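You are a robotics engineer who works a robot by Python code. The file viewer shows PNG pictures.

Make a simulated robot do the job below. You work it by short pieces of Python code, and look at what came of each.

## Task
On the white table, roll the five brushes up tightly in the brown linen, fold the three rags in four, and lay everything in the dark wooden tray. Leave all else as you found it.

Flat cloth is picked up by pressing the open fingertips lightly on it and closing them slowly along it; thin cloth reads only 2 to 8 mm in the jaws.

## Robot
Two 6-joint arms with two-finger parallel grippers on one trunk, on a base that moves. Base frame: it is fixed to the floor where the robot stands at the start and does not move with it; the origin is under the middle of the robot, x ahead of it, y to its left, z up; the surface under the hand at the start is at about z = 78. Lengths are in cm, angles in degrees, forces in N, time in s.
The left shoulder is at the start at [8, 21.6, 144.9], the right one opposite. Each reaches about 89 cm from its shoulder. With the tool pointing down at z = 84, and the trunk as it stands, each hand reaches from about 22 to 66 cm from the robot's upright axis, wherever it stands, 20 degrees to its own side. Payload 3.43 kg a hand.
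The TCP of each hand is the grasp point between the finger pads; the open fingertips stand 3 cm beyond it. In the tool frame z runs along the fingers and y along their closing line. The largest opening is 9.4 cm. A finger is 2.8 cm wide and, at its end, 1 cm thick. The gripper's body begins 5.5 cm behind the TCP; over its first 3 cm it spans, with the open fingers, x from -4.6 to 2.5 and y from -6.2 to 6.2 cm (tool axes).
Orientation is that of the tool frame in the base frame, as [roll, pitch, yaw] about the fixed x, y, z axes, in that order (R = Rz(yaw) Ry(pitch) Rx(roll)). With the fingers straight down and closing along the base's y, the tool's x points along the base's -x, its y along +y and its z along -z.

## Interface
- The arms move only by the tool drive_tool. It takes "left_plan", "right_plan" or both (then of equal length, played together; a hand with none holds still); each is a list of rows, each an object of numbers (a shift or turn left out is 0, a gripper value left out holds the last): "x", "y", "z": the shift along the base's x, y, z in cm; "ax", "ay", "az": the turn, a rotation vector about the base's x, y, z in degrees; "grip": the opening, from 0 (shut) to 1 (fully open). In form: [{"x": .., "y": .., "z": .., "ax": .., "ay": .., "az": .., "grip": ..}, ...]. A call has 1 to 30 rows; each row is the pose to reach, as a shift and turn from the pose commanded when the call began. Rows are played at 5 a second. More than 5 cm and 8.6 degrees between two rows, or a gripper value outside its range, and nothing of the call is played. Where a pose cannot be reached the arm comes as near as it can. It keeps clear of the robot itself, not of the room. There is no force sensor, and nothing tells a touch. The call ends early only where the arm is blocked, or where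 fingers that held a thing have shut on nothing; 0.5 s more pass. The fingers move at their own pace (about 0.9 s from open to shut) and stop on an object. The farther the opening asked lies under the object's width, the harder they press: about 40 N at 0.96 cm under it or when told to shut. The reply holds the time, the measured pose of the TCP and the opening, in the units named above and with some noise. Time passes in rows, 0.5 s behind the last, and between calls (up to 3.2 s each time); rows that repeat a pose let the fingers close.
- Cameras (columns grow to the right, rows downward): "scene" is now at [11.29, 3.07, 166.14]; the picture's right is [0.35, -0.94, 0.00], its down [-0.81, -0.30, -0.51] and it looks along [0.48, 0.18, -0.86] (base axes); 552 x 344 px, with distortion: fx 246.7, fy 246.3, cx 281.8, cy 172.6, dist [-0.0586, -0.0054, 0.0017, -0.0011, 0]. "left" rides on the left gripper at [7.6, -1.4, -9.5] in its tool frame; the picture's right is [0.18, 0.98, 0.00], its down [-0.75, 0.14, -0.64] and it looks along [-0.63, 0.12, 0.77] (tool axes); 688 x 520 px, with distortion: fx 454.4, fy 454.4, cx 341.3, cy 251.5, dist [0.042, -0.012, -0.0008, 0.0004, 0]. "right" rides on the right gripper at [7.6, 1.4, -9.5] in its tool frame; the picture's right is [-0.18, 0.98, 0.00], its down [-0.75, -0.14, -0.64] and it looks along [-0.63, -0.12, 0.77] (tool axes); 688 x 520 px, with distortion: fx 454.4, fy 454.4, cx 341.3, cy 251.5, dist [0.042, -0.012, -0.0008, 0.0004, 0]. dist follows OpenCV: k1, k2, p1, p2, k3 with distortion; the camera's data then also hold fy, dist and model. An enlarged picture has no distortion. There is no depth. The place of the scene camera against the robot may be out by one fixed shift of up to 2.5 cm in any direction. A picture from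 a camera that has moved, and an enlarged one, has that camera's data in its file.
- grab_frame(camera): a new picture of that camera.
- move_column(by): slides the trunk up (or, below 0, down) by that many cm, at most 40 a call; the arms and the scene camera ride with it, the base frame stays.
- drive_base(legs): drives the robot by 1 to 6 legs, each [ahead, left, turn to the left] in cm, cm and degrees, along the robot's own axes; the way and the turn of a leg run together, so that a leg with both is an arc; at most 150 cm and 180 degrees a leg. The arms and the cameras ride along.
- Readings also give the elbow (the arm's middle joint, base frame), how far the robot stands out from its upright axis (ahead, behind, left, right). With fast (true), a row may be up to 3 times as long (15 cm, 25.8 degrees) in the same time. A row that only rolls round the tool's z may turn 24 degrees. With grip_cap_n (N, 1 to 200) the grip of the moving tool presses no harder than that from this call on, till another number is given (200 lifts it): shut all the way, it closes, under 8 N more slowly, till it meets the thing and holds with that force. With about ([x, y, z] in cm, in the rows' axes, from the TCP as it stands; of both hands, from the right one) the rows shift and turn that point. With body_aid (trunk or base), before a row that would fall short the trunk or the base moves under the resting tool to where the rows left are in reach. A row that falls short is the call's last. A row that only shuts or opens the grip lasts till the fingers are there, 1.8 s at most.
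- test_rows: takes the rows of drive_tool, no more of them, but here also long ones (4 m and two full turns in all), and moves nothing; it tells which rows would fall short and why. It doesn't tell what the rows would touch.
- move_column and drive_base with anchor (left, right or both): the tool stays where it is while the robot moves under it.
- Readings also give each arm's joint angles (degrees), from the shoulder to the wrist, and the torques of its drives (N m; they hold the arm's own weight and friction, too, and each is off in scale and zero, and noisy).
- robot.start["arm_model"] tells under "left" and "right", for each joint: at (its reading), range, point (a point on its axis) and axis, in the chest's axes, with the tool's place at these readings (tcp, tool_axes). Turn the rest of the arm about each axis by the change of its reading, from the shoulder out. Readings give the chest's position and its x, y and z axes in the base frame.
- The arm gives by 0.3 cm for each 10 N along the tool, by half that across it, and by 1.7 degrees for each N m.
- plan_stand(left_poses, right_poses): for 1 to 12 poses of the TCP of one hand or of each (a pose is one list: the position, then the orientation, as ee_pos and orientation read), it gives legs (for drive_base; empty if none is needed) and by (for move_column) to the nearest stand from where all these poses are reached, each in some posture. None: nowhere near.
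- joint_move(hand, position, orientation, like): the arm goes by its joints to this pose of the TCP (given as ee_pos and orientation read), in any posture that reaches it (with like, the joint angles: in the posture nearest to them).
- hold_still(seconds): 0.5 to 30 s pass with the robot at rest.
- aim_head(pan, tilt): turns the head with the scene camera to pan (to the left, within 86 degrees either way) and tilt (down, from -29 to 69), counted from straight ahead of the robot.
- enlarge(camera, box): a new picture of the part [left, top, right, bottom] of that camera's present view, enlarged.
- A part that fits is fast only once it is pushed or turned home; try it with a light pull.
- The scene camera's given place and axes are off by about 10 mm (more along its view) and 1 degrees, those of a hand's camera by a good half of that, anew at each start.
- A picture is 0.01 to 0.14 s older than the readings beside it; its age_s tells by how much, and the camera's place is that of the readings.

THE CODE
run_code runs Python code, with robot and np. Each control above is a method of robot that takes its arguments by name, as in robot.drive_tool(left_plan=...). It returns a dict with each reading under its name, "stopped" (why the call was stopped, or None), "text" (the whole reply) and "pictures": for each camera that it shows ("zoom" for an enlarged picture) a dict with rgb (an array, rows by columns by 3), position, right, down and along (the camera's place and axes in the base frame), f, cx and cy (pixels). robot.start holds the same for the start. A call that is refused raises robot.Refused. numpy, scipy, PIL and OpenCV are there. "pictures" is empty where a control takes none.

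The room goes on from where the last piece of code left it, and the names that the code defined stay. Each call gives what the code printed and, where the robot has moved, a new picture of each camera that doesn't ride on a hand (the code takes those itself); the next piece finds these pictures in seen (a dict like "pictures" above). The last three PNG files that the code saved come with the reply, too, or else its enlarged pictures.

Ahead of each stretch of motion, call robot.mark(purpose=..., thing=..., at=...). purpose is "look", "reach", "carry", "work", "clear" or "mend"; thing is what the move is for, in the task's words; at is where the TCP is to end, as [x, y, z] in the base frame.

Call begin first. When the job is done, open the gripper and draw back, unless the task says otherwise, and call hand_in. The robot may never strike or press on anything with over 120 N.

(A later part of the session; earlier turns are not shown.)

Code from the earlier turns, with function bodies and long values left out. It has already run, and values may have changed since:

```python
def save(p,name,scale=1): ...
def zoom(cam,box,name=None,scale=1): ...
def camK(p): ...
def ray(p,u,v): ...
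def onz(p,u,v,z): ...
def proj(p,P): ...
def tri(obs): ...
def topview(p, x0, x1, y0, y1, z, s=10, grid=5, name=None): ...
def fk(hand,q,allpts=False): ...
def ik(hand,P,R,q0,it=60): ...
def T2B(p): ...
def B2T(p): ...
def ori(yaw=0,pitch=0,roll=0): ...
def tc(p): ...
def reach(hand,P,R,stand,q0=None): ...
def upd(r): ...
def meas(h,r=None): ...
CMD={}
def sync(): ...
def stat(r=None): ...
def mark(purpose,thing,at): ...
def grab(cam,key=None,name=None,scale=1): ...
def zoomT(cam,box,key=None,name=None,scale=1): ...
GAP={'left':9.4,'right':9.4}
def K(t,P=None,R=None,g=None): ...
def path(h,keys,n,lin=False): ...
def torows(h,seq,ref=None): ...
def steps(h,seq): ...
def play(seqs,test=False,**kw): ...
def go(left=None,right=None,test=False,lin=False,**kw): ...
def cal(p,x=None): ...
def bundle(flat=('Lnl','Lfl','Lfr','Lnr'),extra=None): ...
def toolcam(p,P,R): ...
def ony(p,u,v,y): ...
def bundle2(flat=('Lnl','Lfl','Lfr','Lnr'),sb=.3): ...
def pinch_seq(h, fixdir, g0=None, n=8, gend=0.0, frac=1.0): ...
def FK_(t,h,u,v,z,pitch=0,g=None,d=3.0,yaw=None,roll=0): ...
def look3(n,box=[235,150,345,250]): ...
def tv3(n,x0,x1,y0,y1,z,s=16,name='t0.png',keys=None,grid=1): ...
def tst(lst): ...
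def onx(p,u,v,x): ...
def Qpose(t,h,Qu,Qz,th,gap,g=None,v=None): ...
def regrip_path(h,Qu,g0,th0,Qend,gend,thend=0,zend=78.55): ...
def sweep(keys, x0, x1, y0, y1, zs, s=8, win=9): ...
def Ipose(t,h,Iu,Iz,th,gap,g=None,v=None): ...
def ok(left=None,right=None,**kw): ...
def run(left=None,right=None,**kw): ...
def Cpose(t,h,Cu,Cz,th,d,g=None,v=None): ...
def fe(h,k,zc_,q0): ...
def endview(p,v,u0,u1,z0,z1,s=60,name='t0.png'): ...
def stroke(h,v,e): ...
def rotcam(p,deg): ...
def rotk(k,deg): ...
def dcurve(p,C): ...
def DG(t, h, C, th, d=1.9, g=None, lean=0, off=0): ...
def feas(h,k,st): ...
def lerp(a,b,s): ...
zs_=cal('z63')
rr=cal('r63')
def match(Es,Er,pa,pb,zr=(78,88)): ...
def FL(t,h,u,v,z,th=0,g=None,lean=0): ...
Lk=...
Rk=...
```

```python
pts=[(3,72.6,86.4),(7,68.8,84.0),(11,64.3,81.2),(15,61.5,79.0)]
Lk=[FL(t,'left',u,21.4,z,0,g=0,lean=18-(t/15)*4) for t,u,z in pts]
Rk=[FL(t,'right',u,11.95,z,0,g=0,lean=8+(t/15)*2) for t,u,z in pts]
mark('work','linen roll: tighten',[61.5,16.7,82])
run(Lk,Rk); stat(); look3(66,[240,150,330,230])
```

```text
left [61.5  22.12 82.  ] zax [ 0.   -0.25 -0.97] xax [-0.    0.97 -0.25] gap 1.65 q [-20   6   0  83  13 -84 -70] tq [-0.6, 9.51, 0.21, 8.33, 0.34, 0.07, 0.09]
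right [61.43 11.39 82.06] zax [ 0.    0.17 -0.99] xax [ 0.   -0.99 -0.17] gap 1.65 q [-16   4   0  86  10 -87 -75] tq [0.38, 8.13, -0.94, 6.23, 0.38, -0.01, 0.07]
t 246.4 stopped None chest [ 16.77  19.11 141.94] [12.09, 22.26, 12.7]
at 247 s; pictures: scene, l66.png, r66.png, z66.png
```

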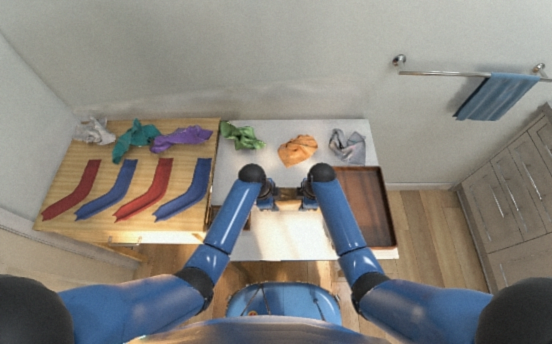

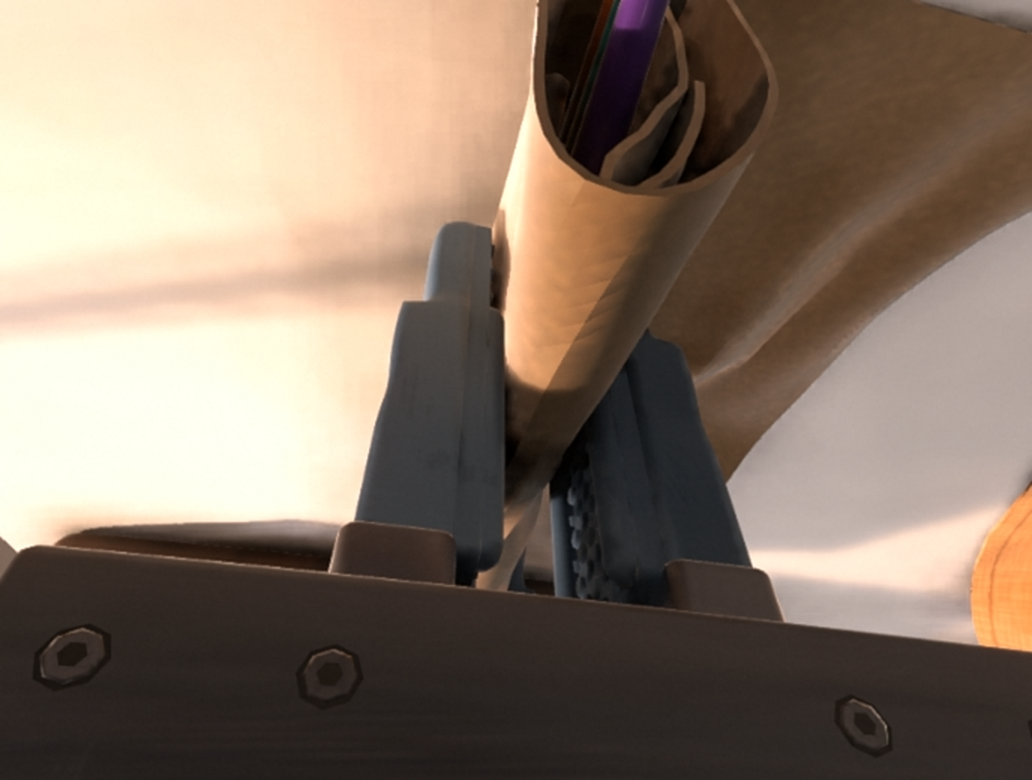

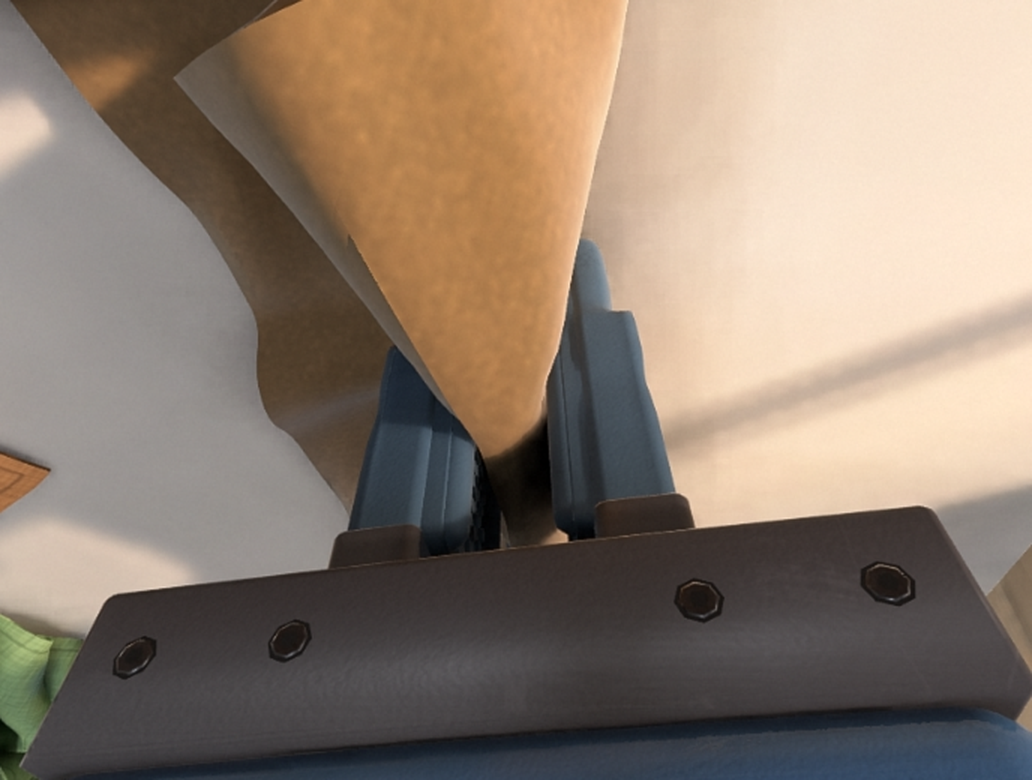

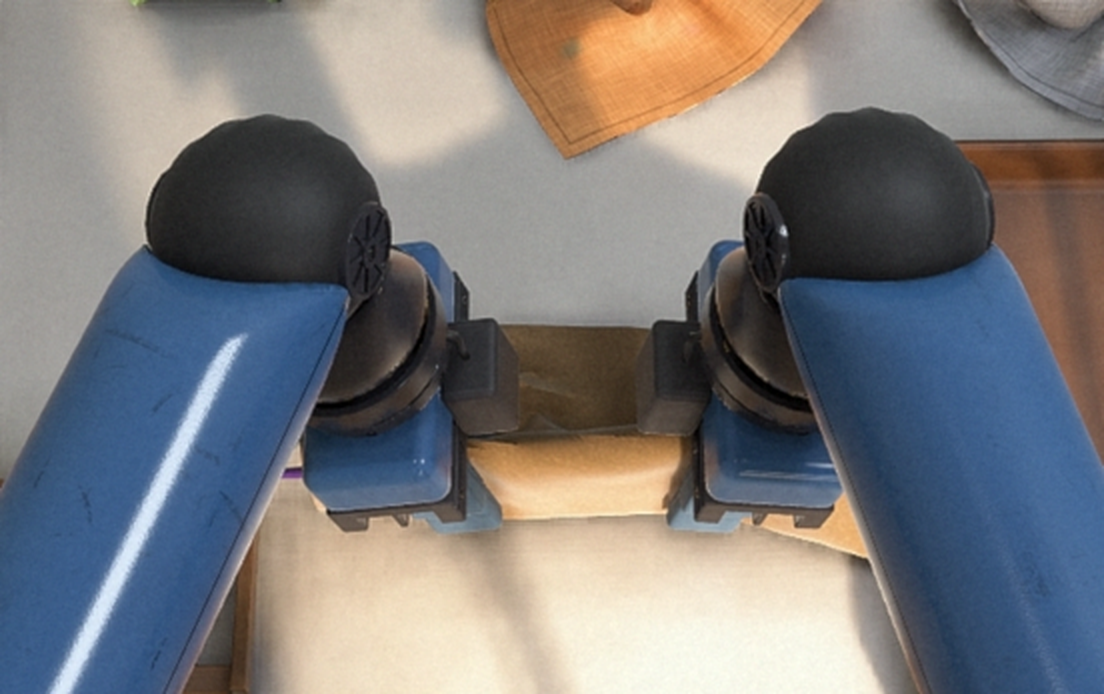

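```python
GAP['left']=1.65;GAP['right']=1.65
Lk=[FL(1,'left',61.5,21.4,78.8,0,g=1.65,lean=14),FL(4,'left',61.5,21.4,78.75,0,g=3.2,lean=14)]
Rk=[FL(1,'right',61.5,11.95,78.7,0,g=1.65,lean=10),FL(4,'right',61.5,11.95,78.62,0,g=3.2,lean=10)]
run(Lk,Rk,lin=True); stat(); look3(67,[240,150,330,230])
```

```text
left [61.53 22.13 81.67] zax [-0.   -0.25 -0.97] xax [-0.    0.97 -0.25] gap 3.19 q [-20   6   0  82  13 -83 -71] tq [-0.51, 9.99, 0.22, 8.6, 0.28, 0.15, -0.01]
right [61.46 11.37 81.59] zax [ 0.    0.17 -0.99] xax [ 0.   -0.99 -0.17] gap 3.21 q [-16   4   0  85  10 -86 -75] tq [0.43, 8.89, -0.85, 6.16, 0.2, 0.03, 0.04]
t 257.5 stopped None chest [ 16.79  19.11 141.93] [12.09, 22.26, 12.7]
at 258 s; pictures: scene, l67.png, r67.png, z67.png
```

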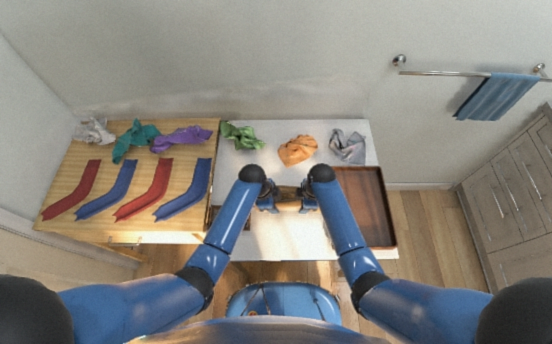

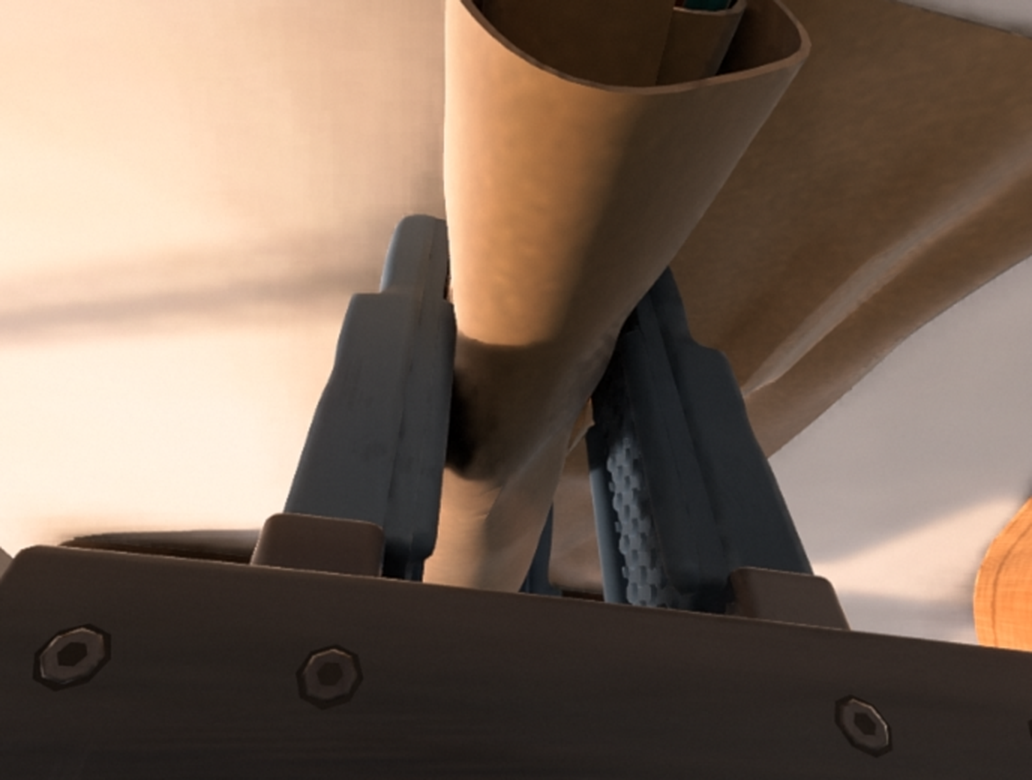

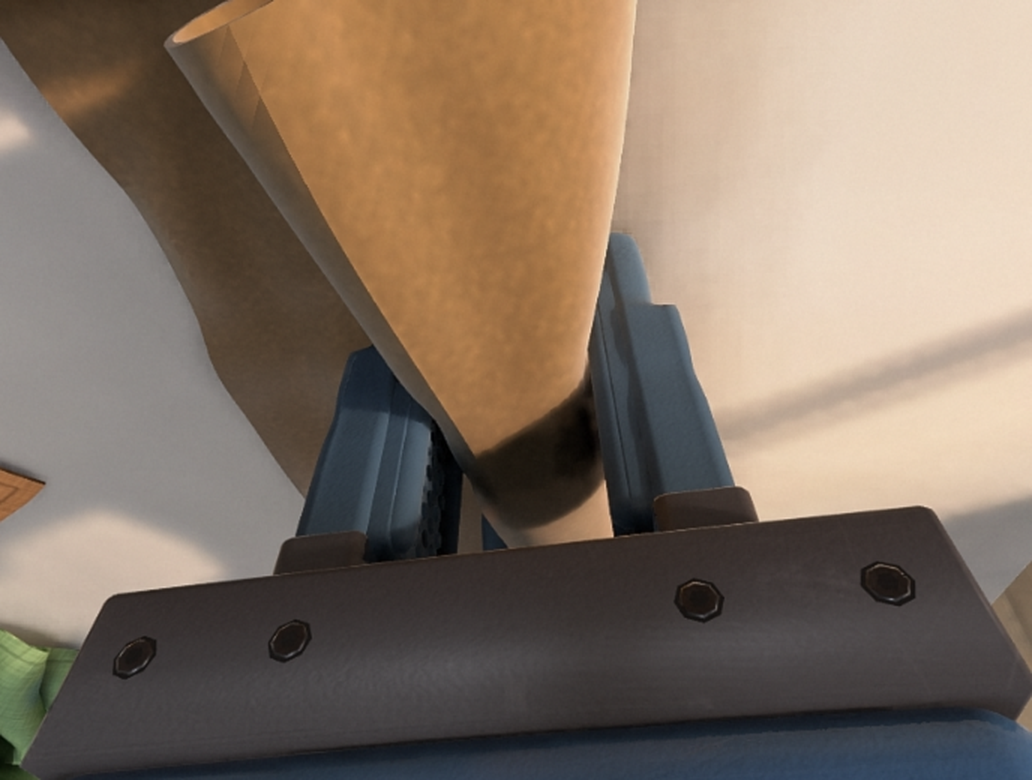

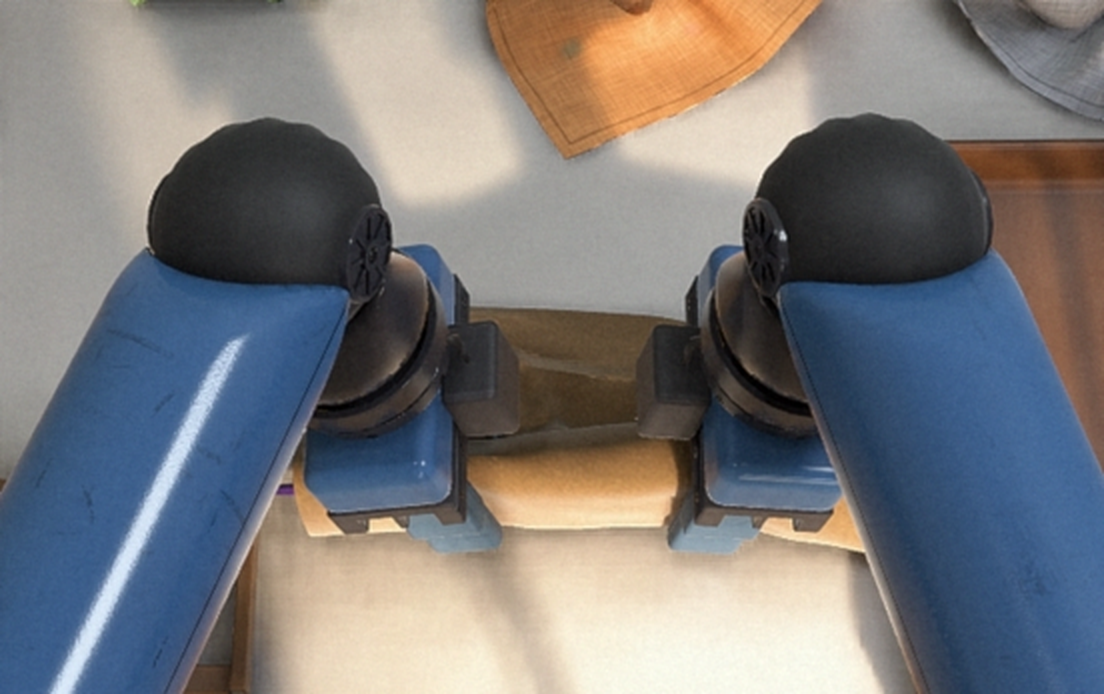

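```python
tv3(67,56,76,2,32,78.2,s=24,keys=['z67','l67','r67'])
```

```text
at 258 s; pictures: t0.png
```

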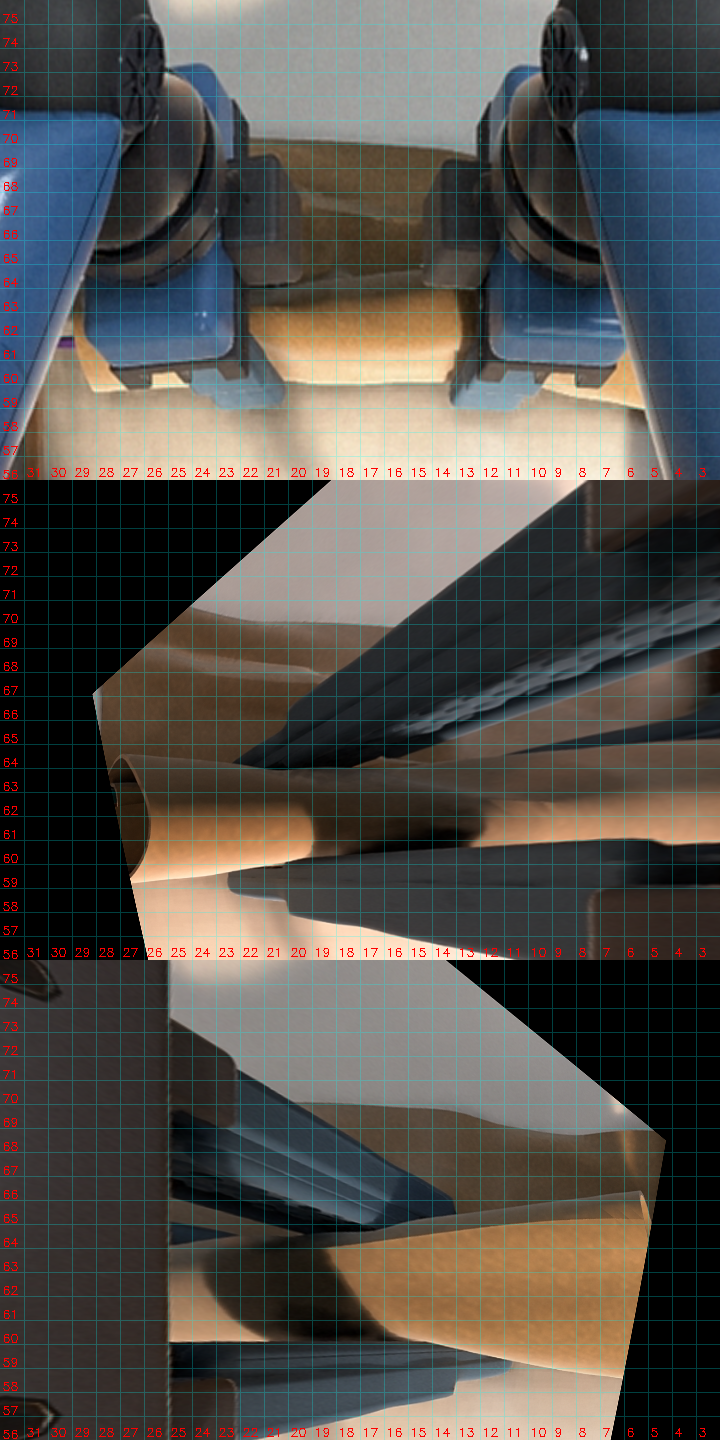

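```python
Lk=[FL(1,'left',61.5,21.5,79.3,0,g=4.0,lean=14),FL(4,'left',62.2,22.0,83.8,0,g=4.0,lean=20),FL(8,'left',66.8,17.5,82.6,0,g=0.6,lean=30),FL(11,'left',67.2,13.4,80.2,0,g=0.4,lean=33),FL(13,'left',67.2,13.2,78.72,0,g=0.4,lean=33)]
mark('reach','linen: free end',Lk[-1]['P'])
run(Lk,None); stat(); print(CMD['left'][0]); look3(68,[240,150,330,230])
```

```text
left [67.21 14.75 81.43] zax [ 0.   -0.54 -0.84] xax [-0.    0.84 -0.54] gap 0.16 q [-19  18   0  61  33 -70 -80] tq [0.13, 11.03, 0.0, 7.12, 0.36, 0.11, -0.02]
right [61.46 11.38 81.59] zax [ 0.    0.17 -0.99] xax [ 0.   -0.99 -0.17] gap 3.24 q [-16   4   0  85  10 -86 -75] tq [0.4, 9.0, -0.84, 6.17, 0.19, -0.04, 0.02]
t 260.9 stopped None chest [ 16.77  19.11 141.94] [12.09, 22.26, 12.7]
[67.2  14.83 81.24]
at 261 s; pictures: scene, l68.png, r68.png, z68.png
```

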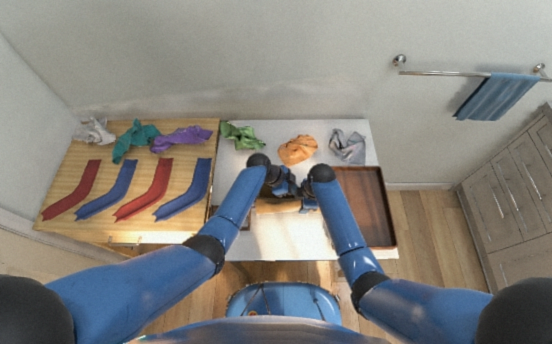

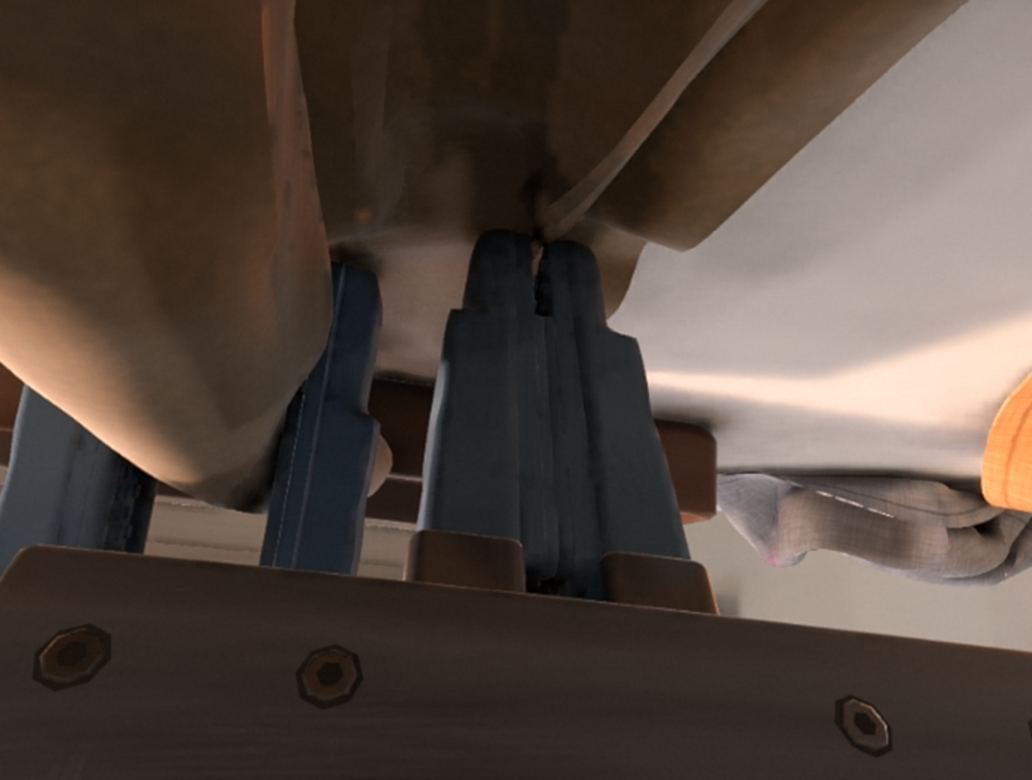

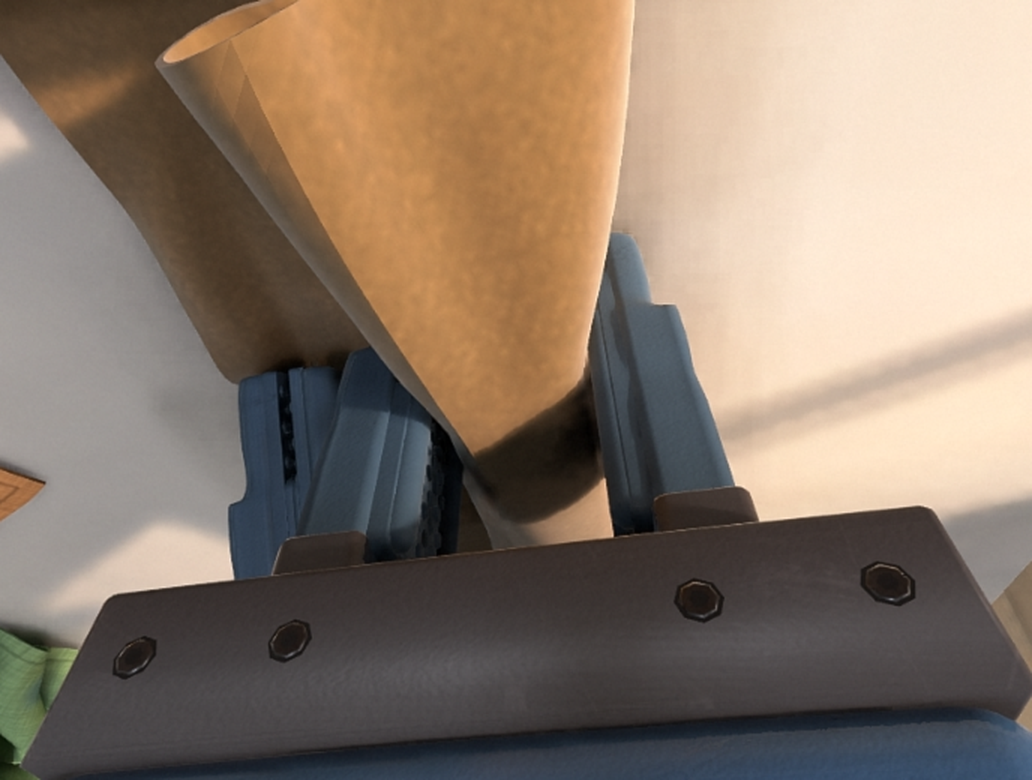

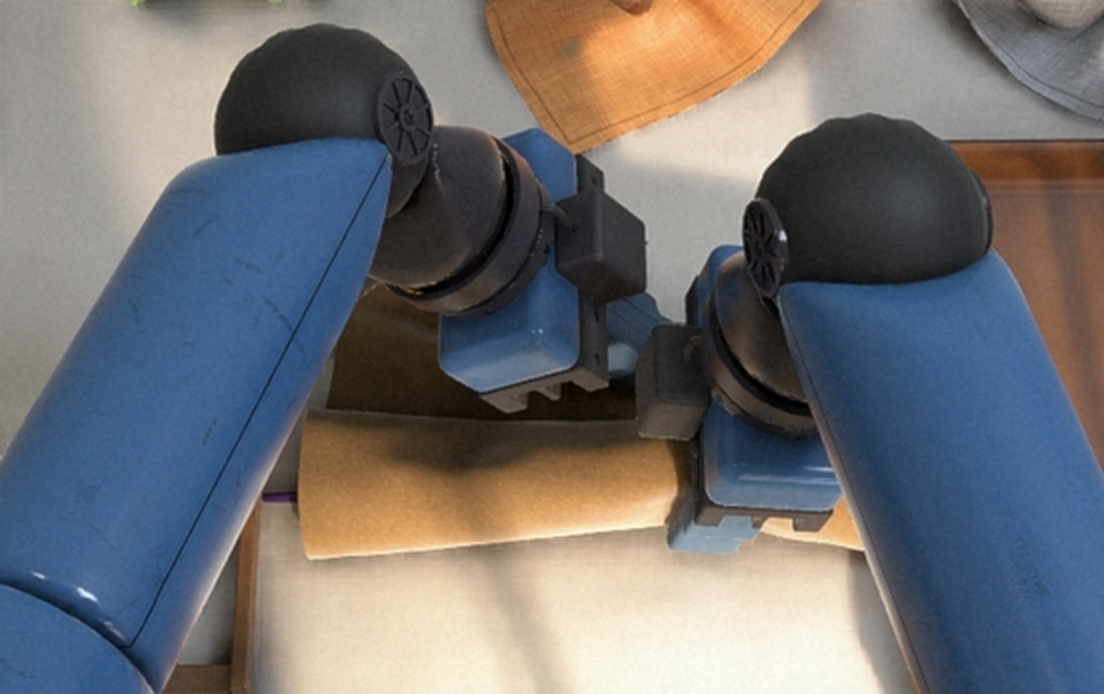

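```python
mark('work','linen roll: tighten',[69.7,14.8,81.3])
run([FL(7,'left',69.7,13.2,78.78,0,g=0.4,lean=33)],None); stat(); look3(69,[240,150,330,230])
```

```text
left [69.61 14.8  81.42] zax [ 0.   -0.55 -0.84] xax [-0.    0.84 -0.55] gap 0.32 q [-18  22   0  54  34 -68 -82] tq [0.01, 13.01, 0.09, 6.93, 0.0, 0.49, -0.03]
right [61.45 11.37 81.61] zax [ 0.    0.17 -0.99] xax [ 0.   -0.99 -0.17] gap 3.24 q [-16   4   0  85  10 -86 -75] tq [0.31, 8.11, -0.76, 6.12, 0.22, -0.16, 0.0]
t 262.7 stopped None chest [ 16.75  19.11 141.94] [12.09, 22.26, 12.7]
at 263 s; pictures: scene, l69.png, r69.png, z69.png
```

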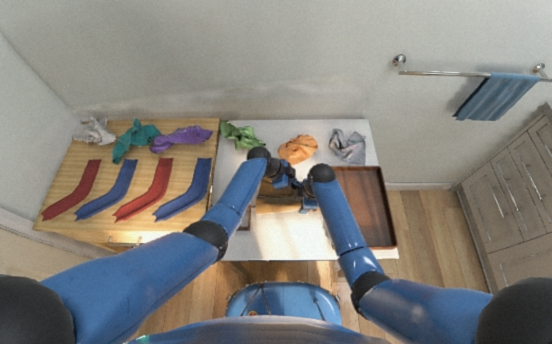

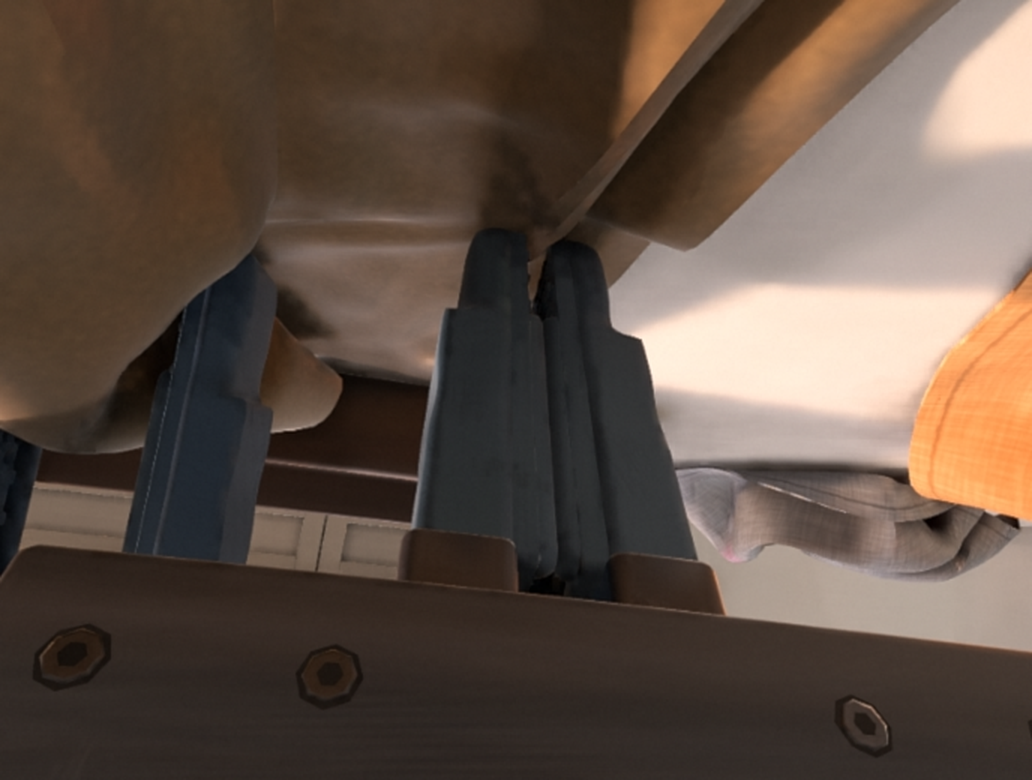

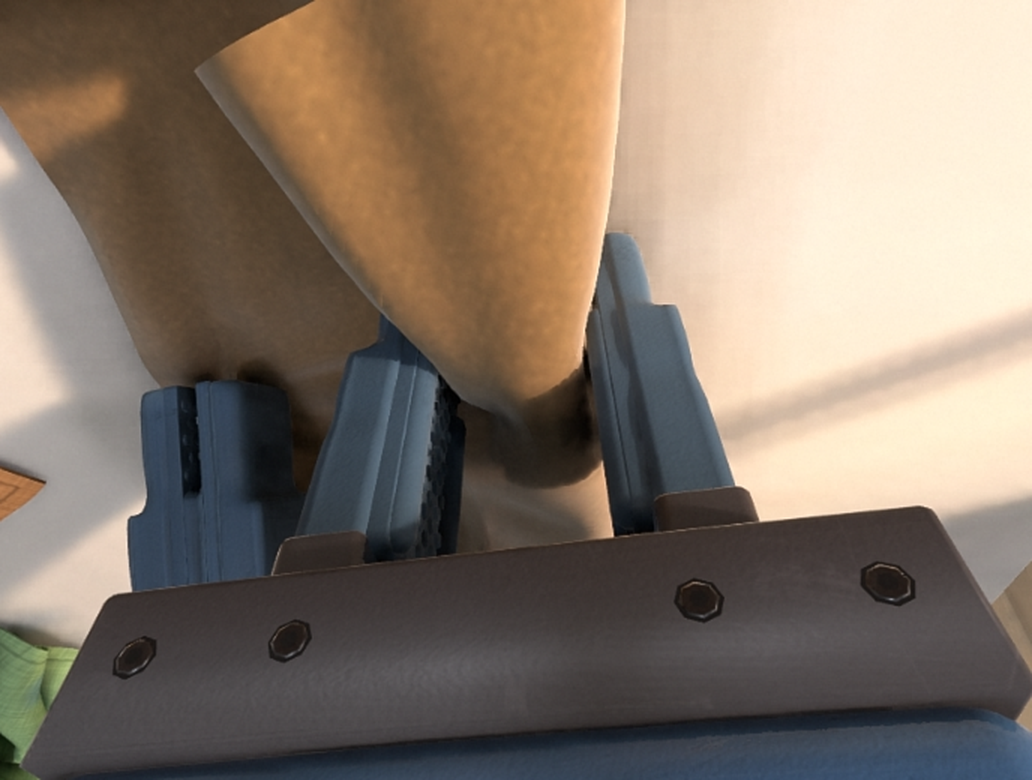

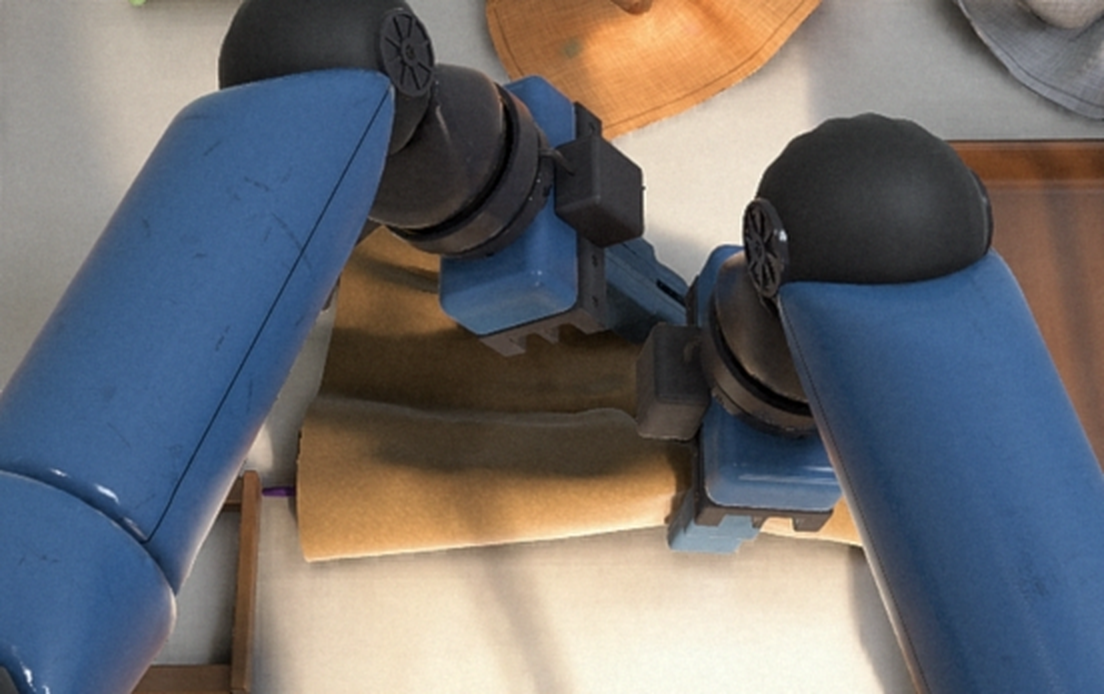

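```python
run([FL(4,'left',71.0,13.2,78.78,0,g=0.4,lean=33)],None); stat(); look3(70,[240,150,330,230])
```

```text
left [70.93 14.82 81.42] zax [ 0.   -0.54 -0.84] xax [-0.    0.84 -0.54] gap 0.32 q [-18  25   0  49  34 -67 -84] tq [-0.28, 13.9, 0.49, 7.02, 0.08, 0.6, 0.0]
right [61.45 11.38 81.61] zax [ 0.    0.17 -0.99] xax [ 0.   -0.99 -0.17] gap 3.24 q [-16   4   0  85  10 -86 -75] tq [0.26, 8.67, -0.93, 5.8, 0.24, -0.19, 0.03]
t 263.9 stopped None chest [ 16.73  19.11 141.93] [12.09, 22.26, 12.7]
at 264 s; pictures: scene, l70.png, r70.png, z70.png
```

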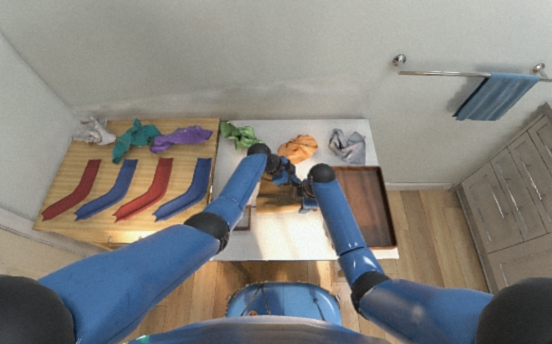

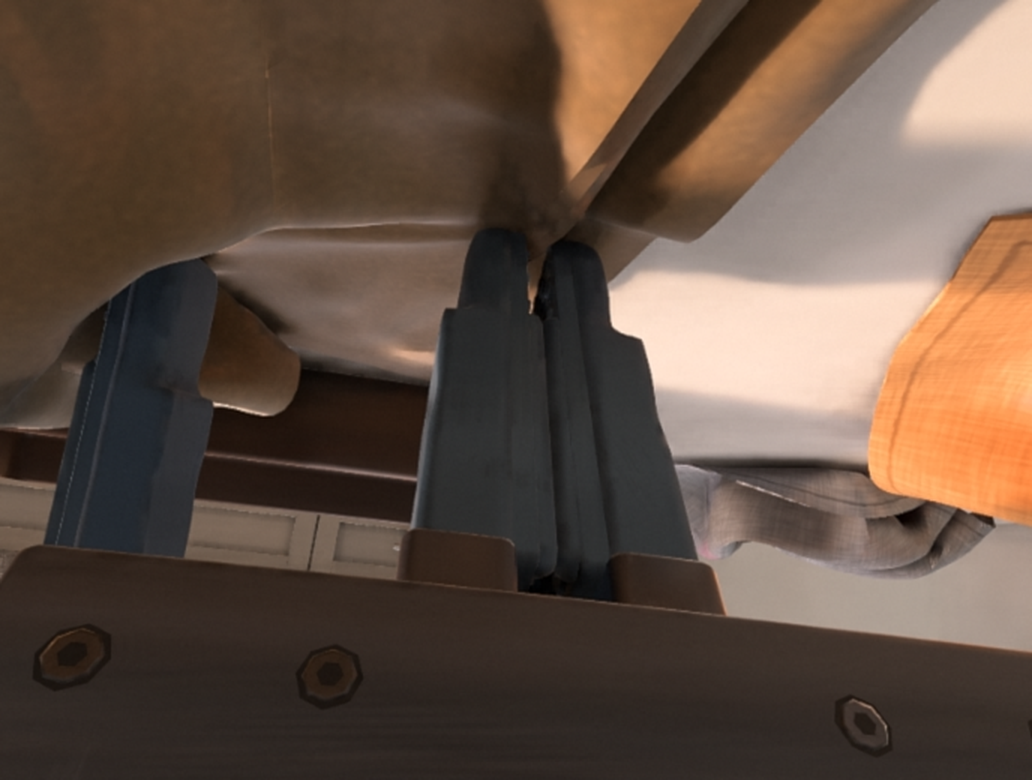

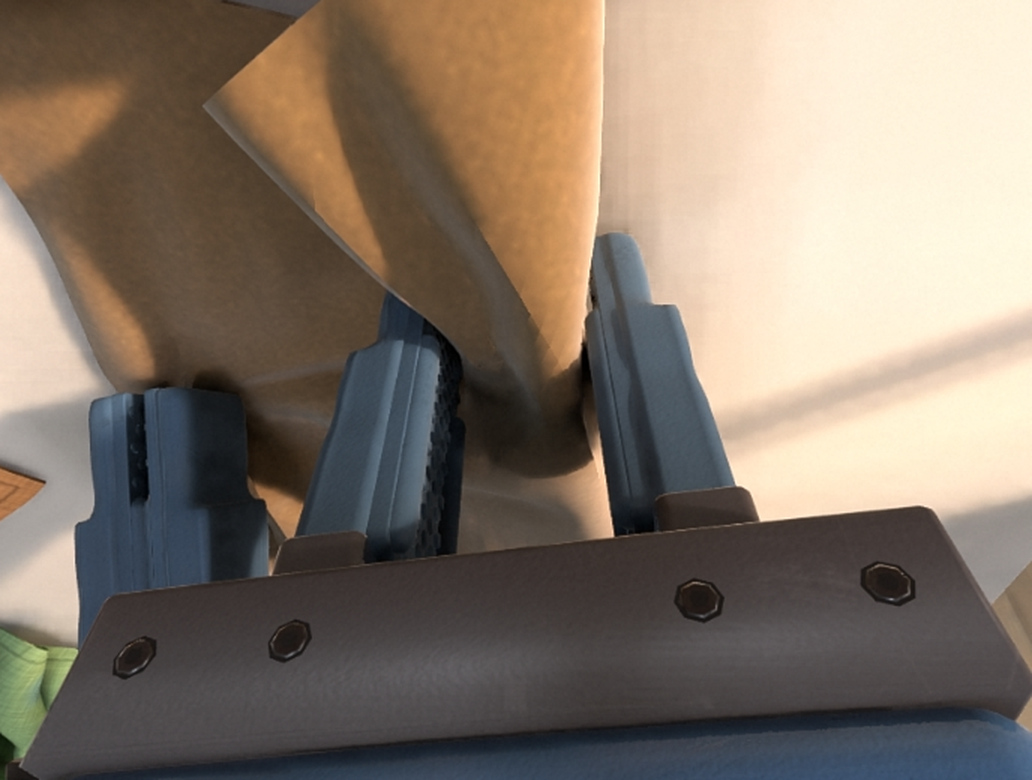

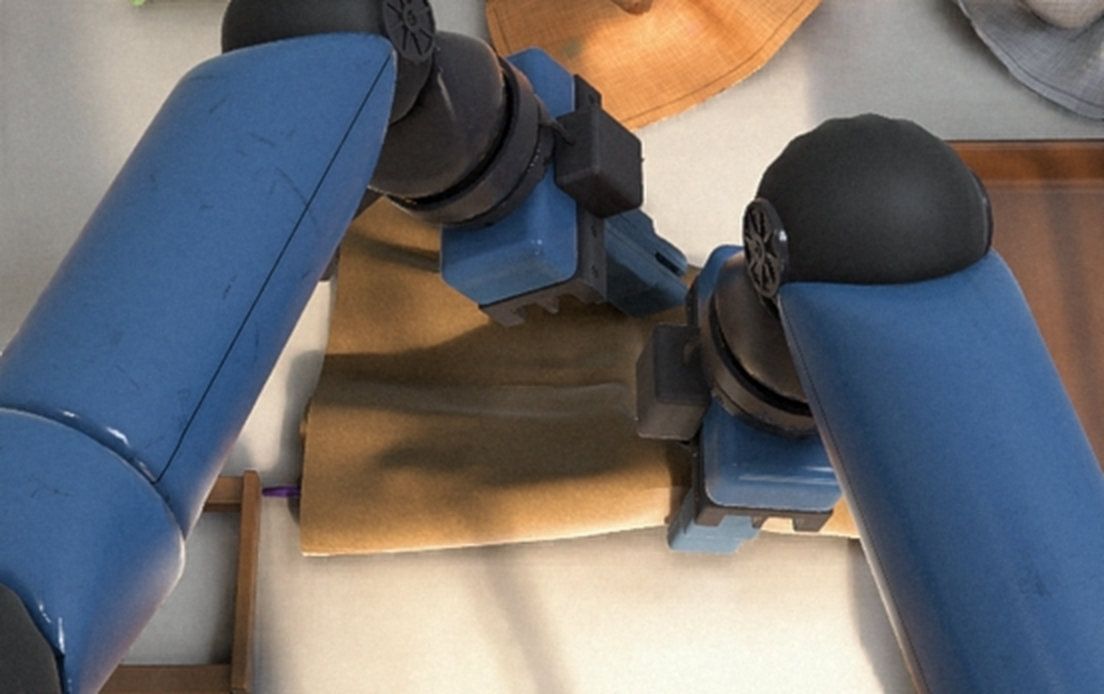

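```python
Rk=[FL(1,'right',61.5,11.95,78.55,0,g=3.0,lean=10),FL(2,'right',61.5,11.95,78.555,0,g=0,lean=10)]
run(None,Rk,lin=True,grip_cap_n=12); stat()
Lk=[FL(1,'left',71.0,13.3,79.1,0,g=1.6,lean=33),FL(3,'left',70.8,15,82,0,g=2.5,lean=32),FL(8,'left',65,26,85,0,g=6,lean=25),FL(11,'left',61.6,31,84,0,g=7.2,lean=22)]
mark('reach','linen roll',Lk[-1]['P'])
run(Lk,None); stat(); look3(71,[240,150,330,230])
```

```text
left [70.89 14.82 81.42] zax [ 0.   -0.54 -0.84] xax [-0.    0.84 -0.54] gap 0.38 q [-18  25   0  49  34 -67 -84] tq [-0.08, 14.8, 0.29, 6.83, 0.17, 0.86, -0.07]
right [61.54 11.45 81.7 ] zax [ 0.    0.18 -0.98] xax [-0.   -0.98 -0.18] gap 2.08 q [-16   4   0  85  10 -86 -74] tq [0.34, 5.47, -0.77, 3.71, 0.22, -0.71, 0.04]
t 265.7 stopped None chest [ 16.71  19.12 141.94] [12.09, 22.26, 12.7]
left [61.54 32.13 86.84] zax [ 0.   -0.38 -0.93] xax [-0.    0.93 -0.38] gap 7.21 q [ -1   2   0  95  22 -96 -86] tq [-0.13, 9.43, 0.11, 8.09, 0.51, -0.07, -0.01]
right [61.42 11.41 81.77] zax [-0.01  0.17 -0.98] xax [ 0.   -0.98 -0.17] gap 1.73 q [-16   4   0  85  10 -87 -75] tq [0.54, 7.11, -0.85, 4.19, -0.13, 0.19, 0.03]
t 268.9 stopped None chest [ 16.7   19.12 141.94] [12.08, 22.26, 12.7]
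at 269 s; pictures: scene, l71.png, r71.png, z71.png
```

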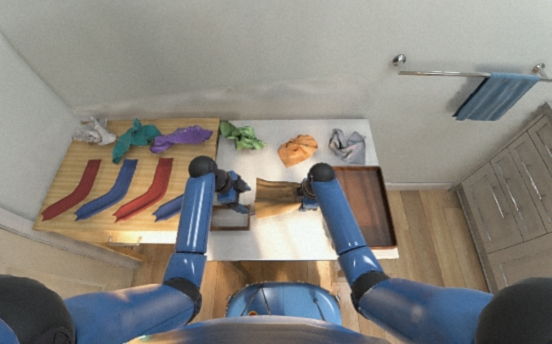

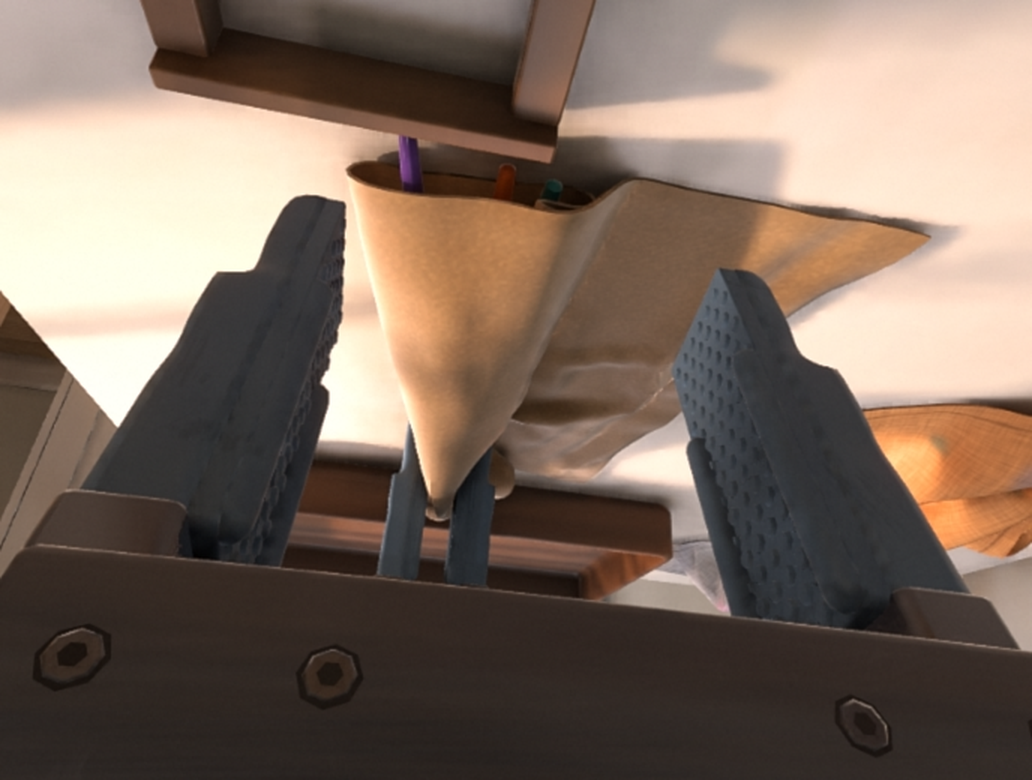

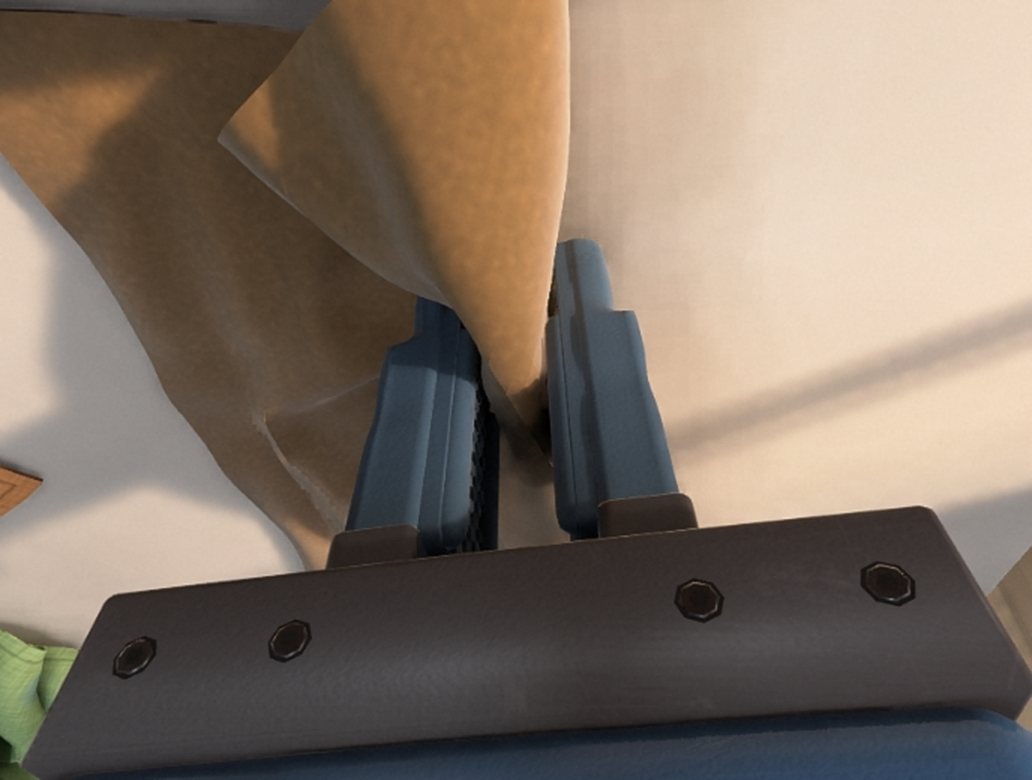

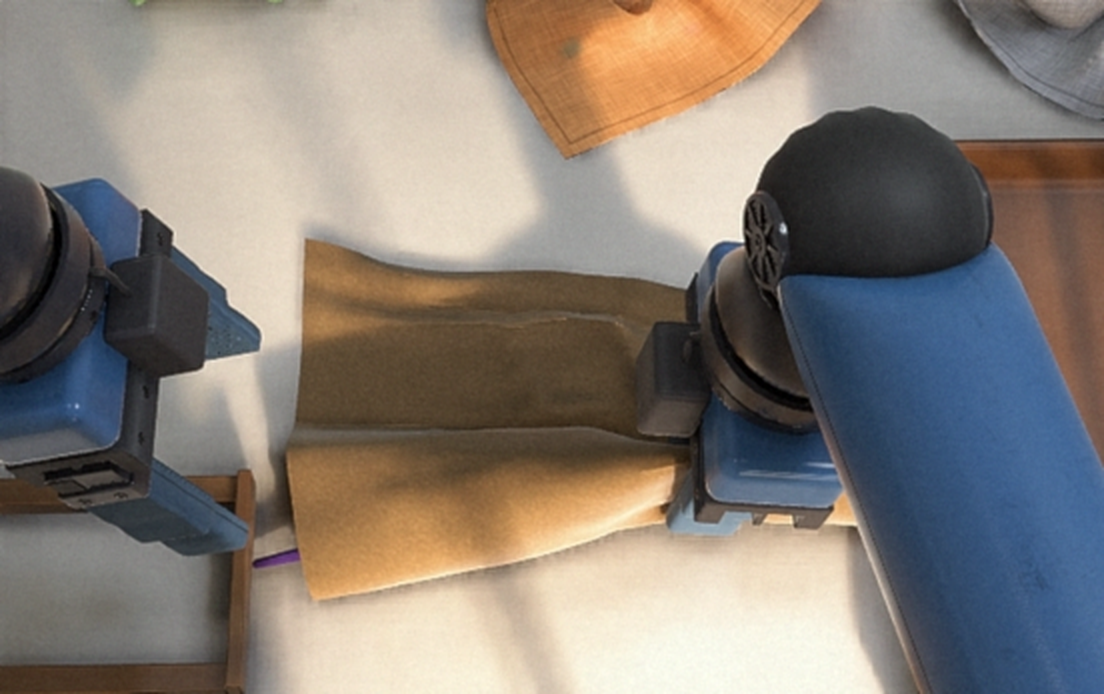

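```python
GAP['right']=1.75
Rk=[FL(1,'right',61.5,11.95,78.6,0,g=2.2,lean=10),FL(3,'right',61.5,11.95,78.62,0,g=2.9,lean=10)]
Lk=[FL(4,'left',62.2,24,82.2,-1,g=8.7,lean=12),FL(7,'left',62.2,22.2,79.6,-2,g=8.7,lean=6),FL(9,'left',62.2,22.0,78.34,-2,g=8.7,lean=5)]
mark('work','linen roll: tighten',[64.3,22.3,81.3])
run(Lk,Rk); stat(); print(CMD['left'][0]); look3(72,[240,150,330,230])
```

```text
left [62.35 22.2  81.42] zax [-0.03 -0.08 -1.  ] xax [-0.    1.   -0.08] gap 8.69 q [-24  10   0  77   5 -87 -66] tq [-0.79, 10.91, 0.0, 7.44, 0.09, -0.1, 0.04]
right [61.46 11.43 81.59] zax [ 0.    0.18 -0.98] xax [ 0.01 -0.98 -0.18] gap 2.94 q [-16   4   0  85  10 -86 -75] tq [0.31, 9.13, -0.91, 5.99, 0.19, 0.12, 0.03]
t 271.2 stopped None chest [ 16.75  19.12 141.94] [12.09, 22.26, 12.7]
[62.3  22.26 81.33]
at 271 s; pictures: scene, l72.png, r72.png, z72.png
```

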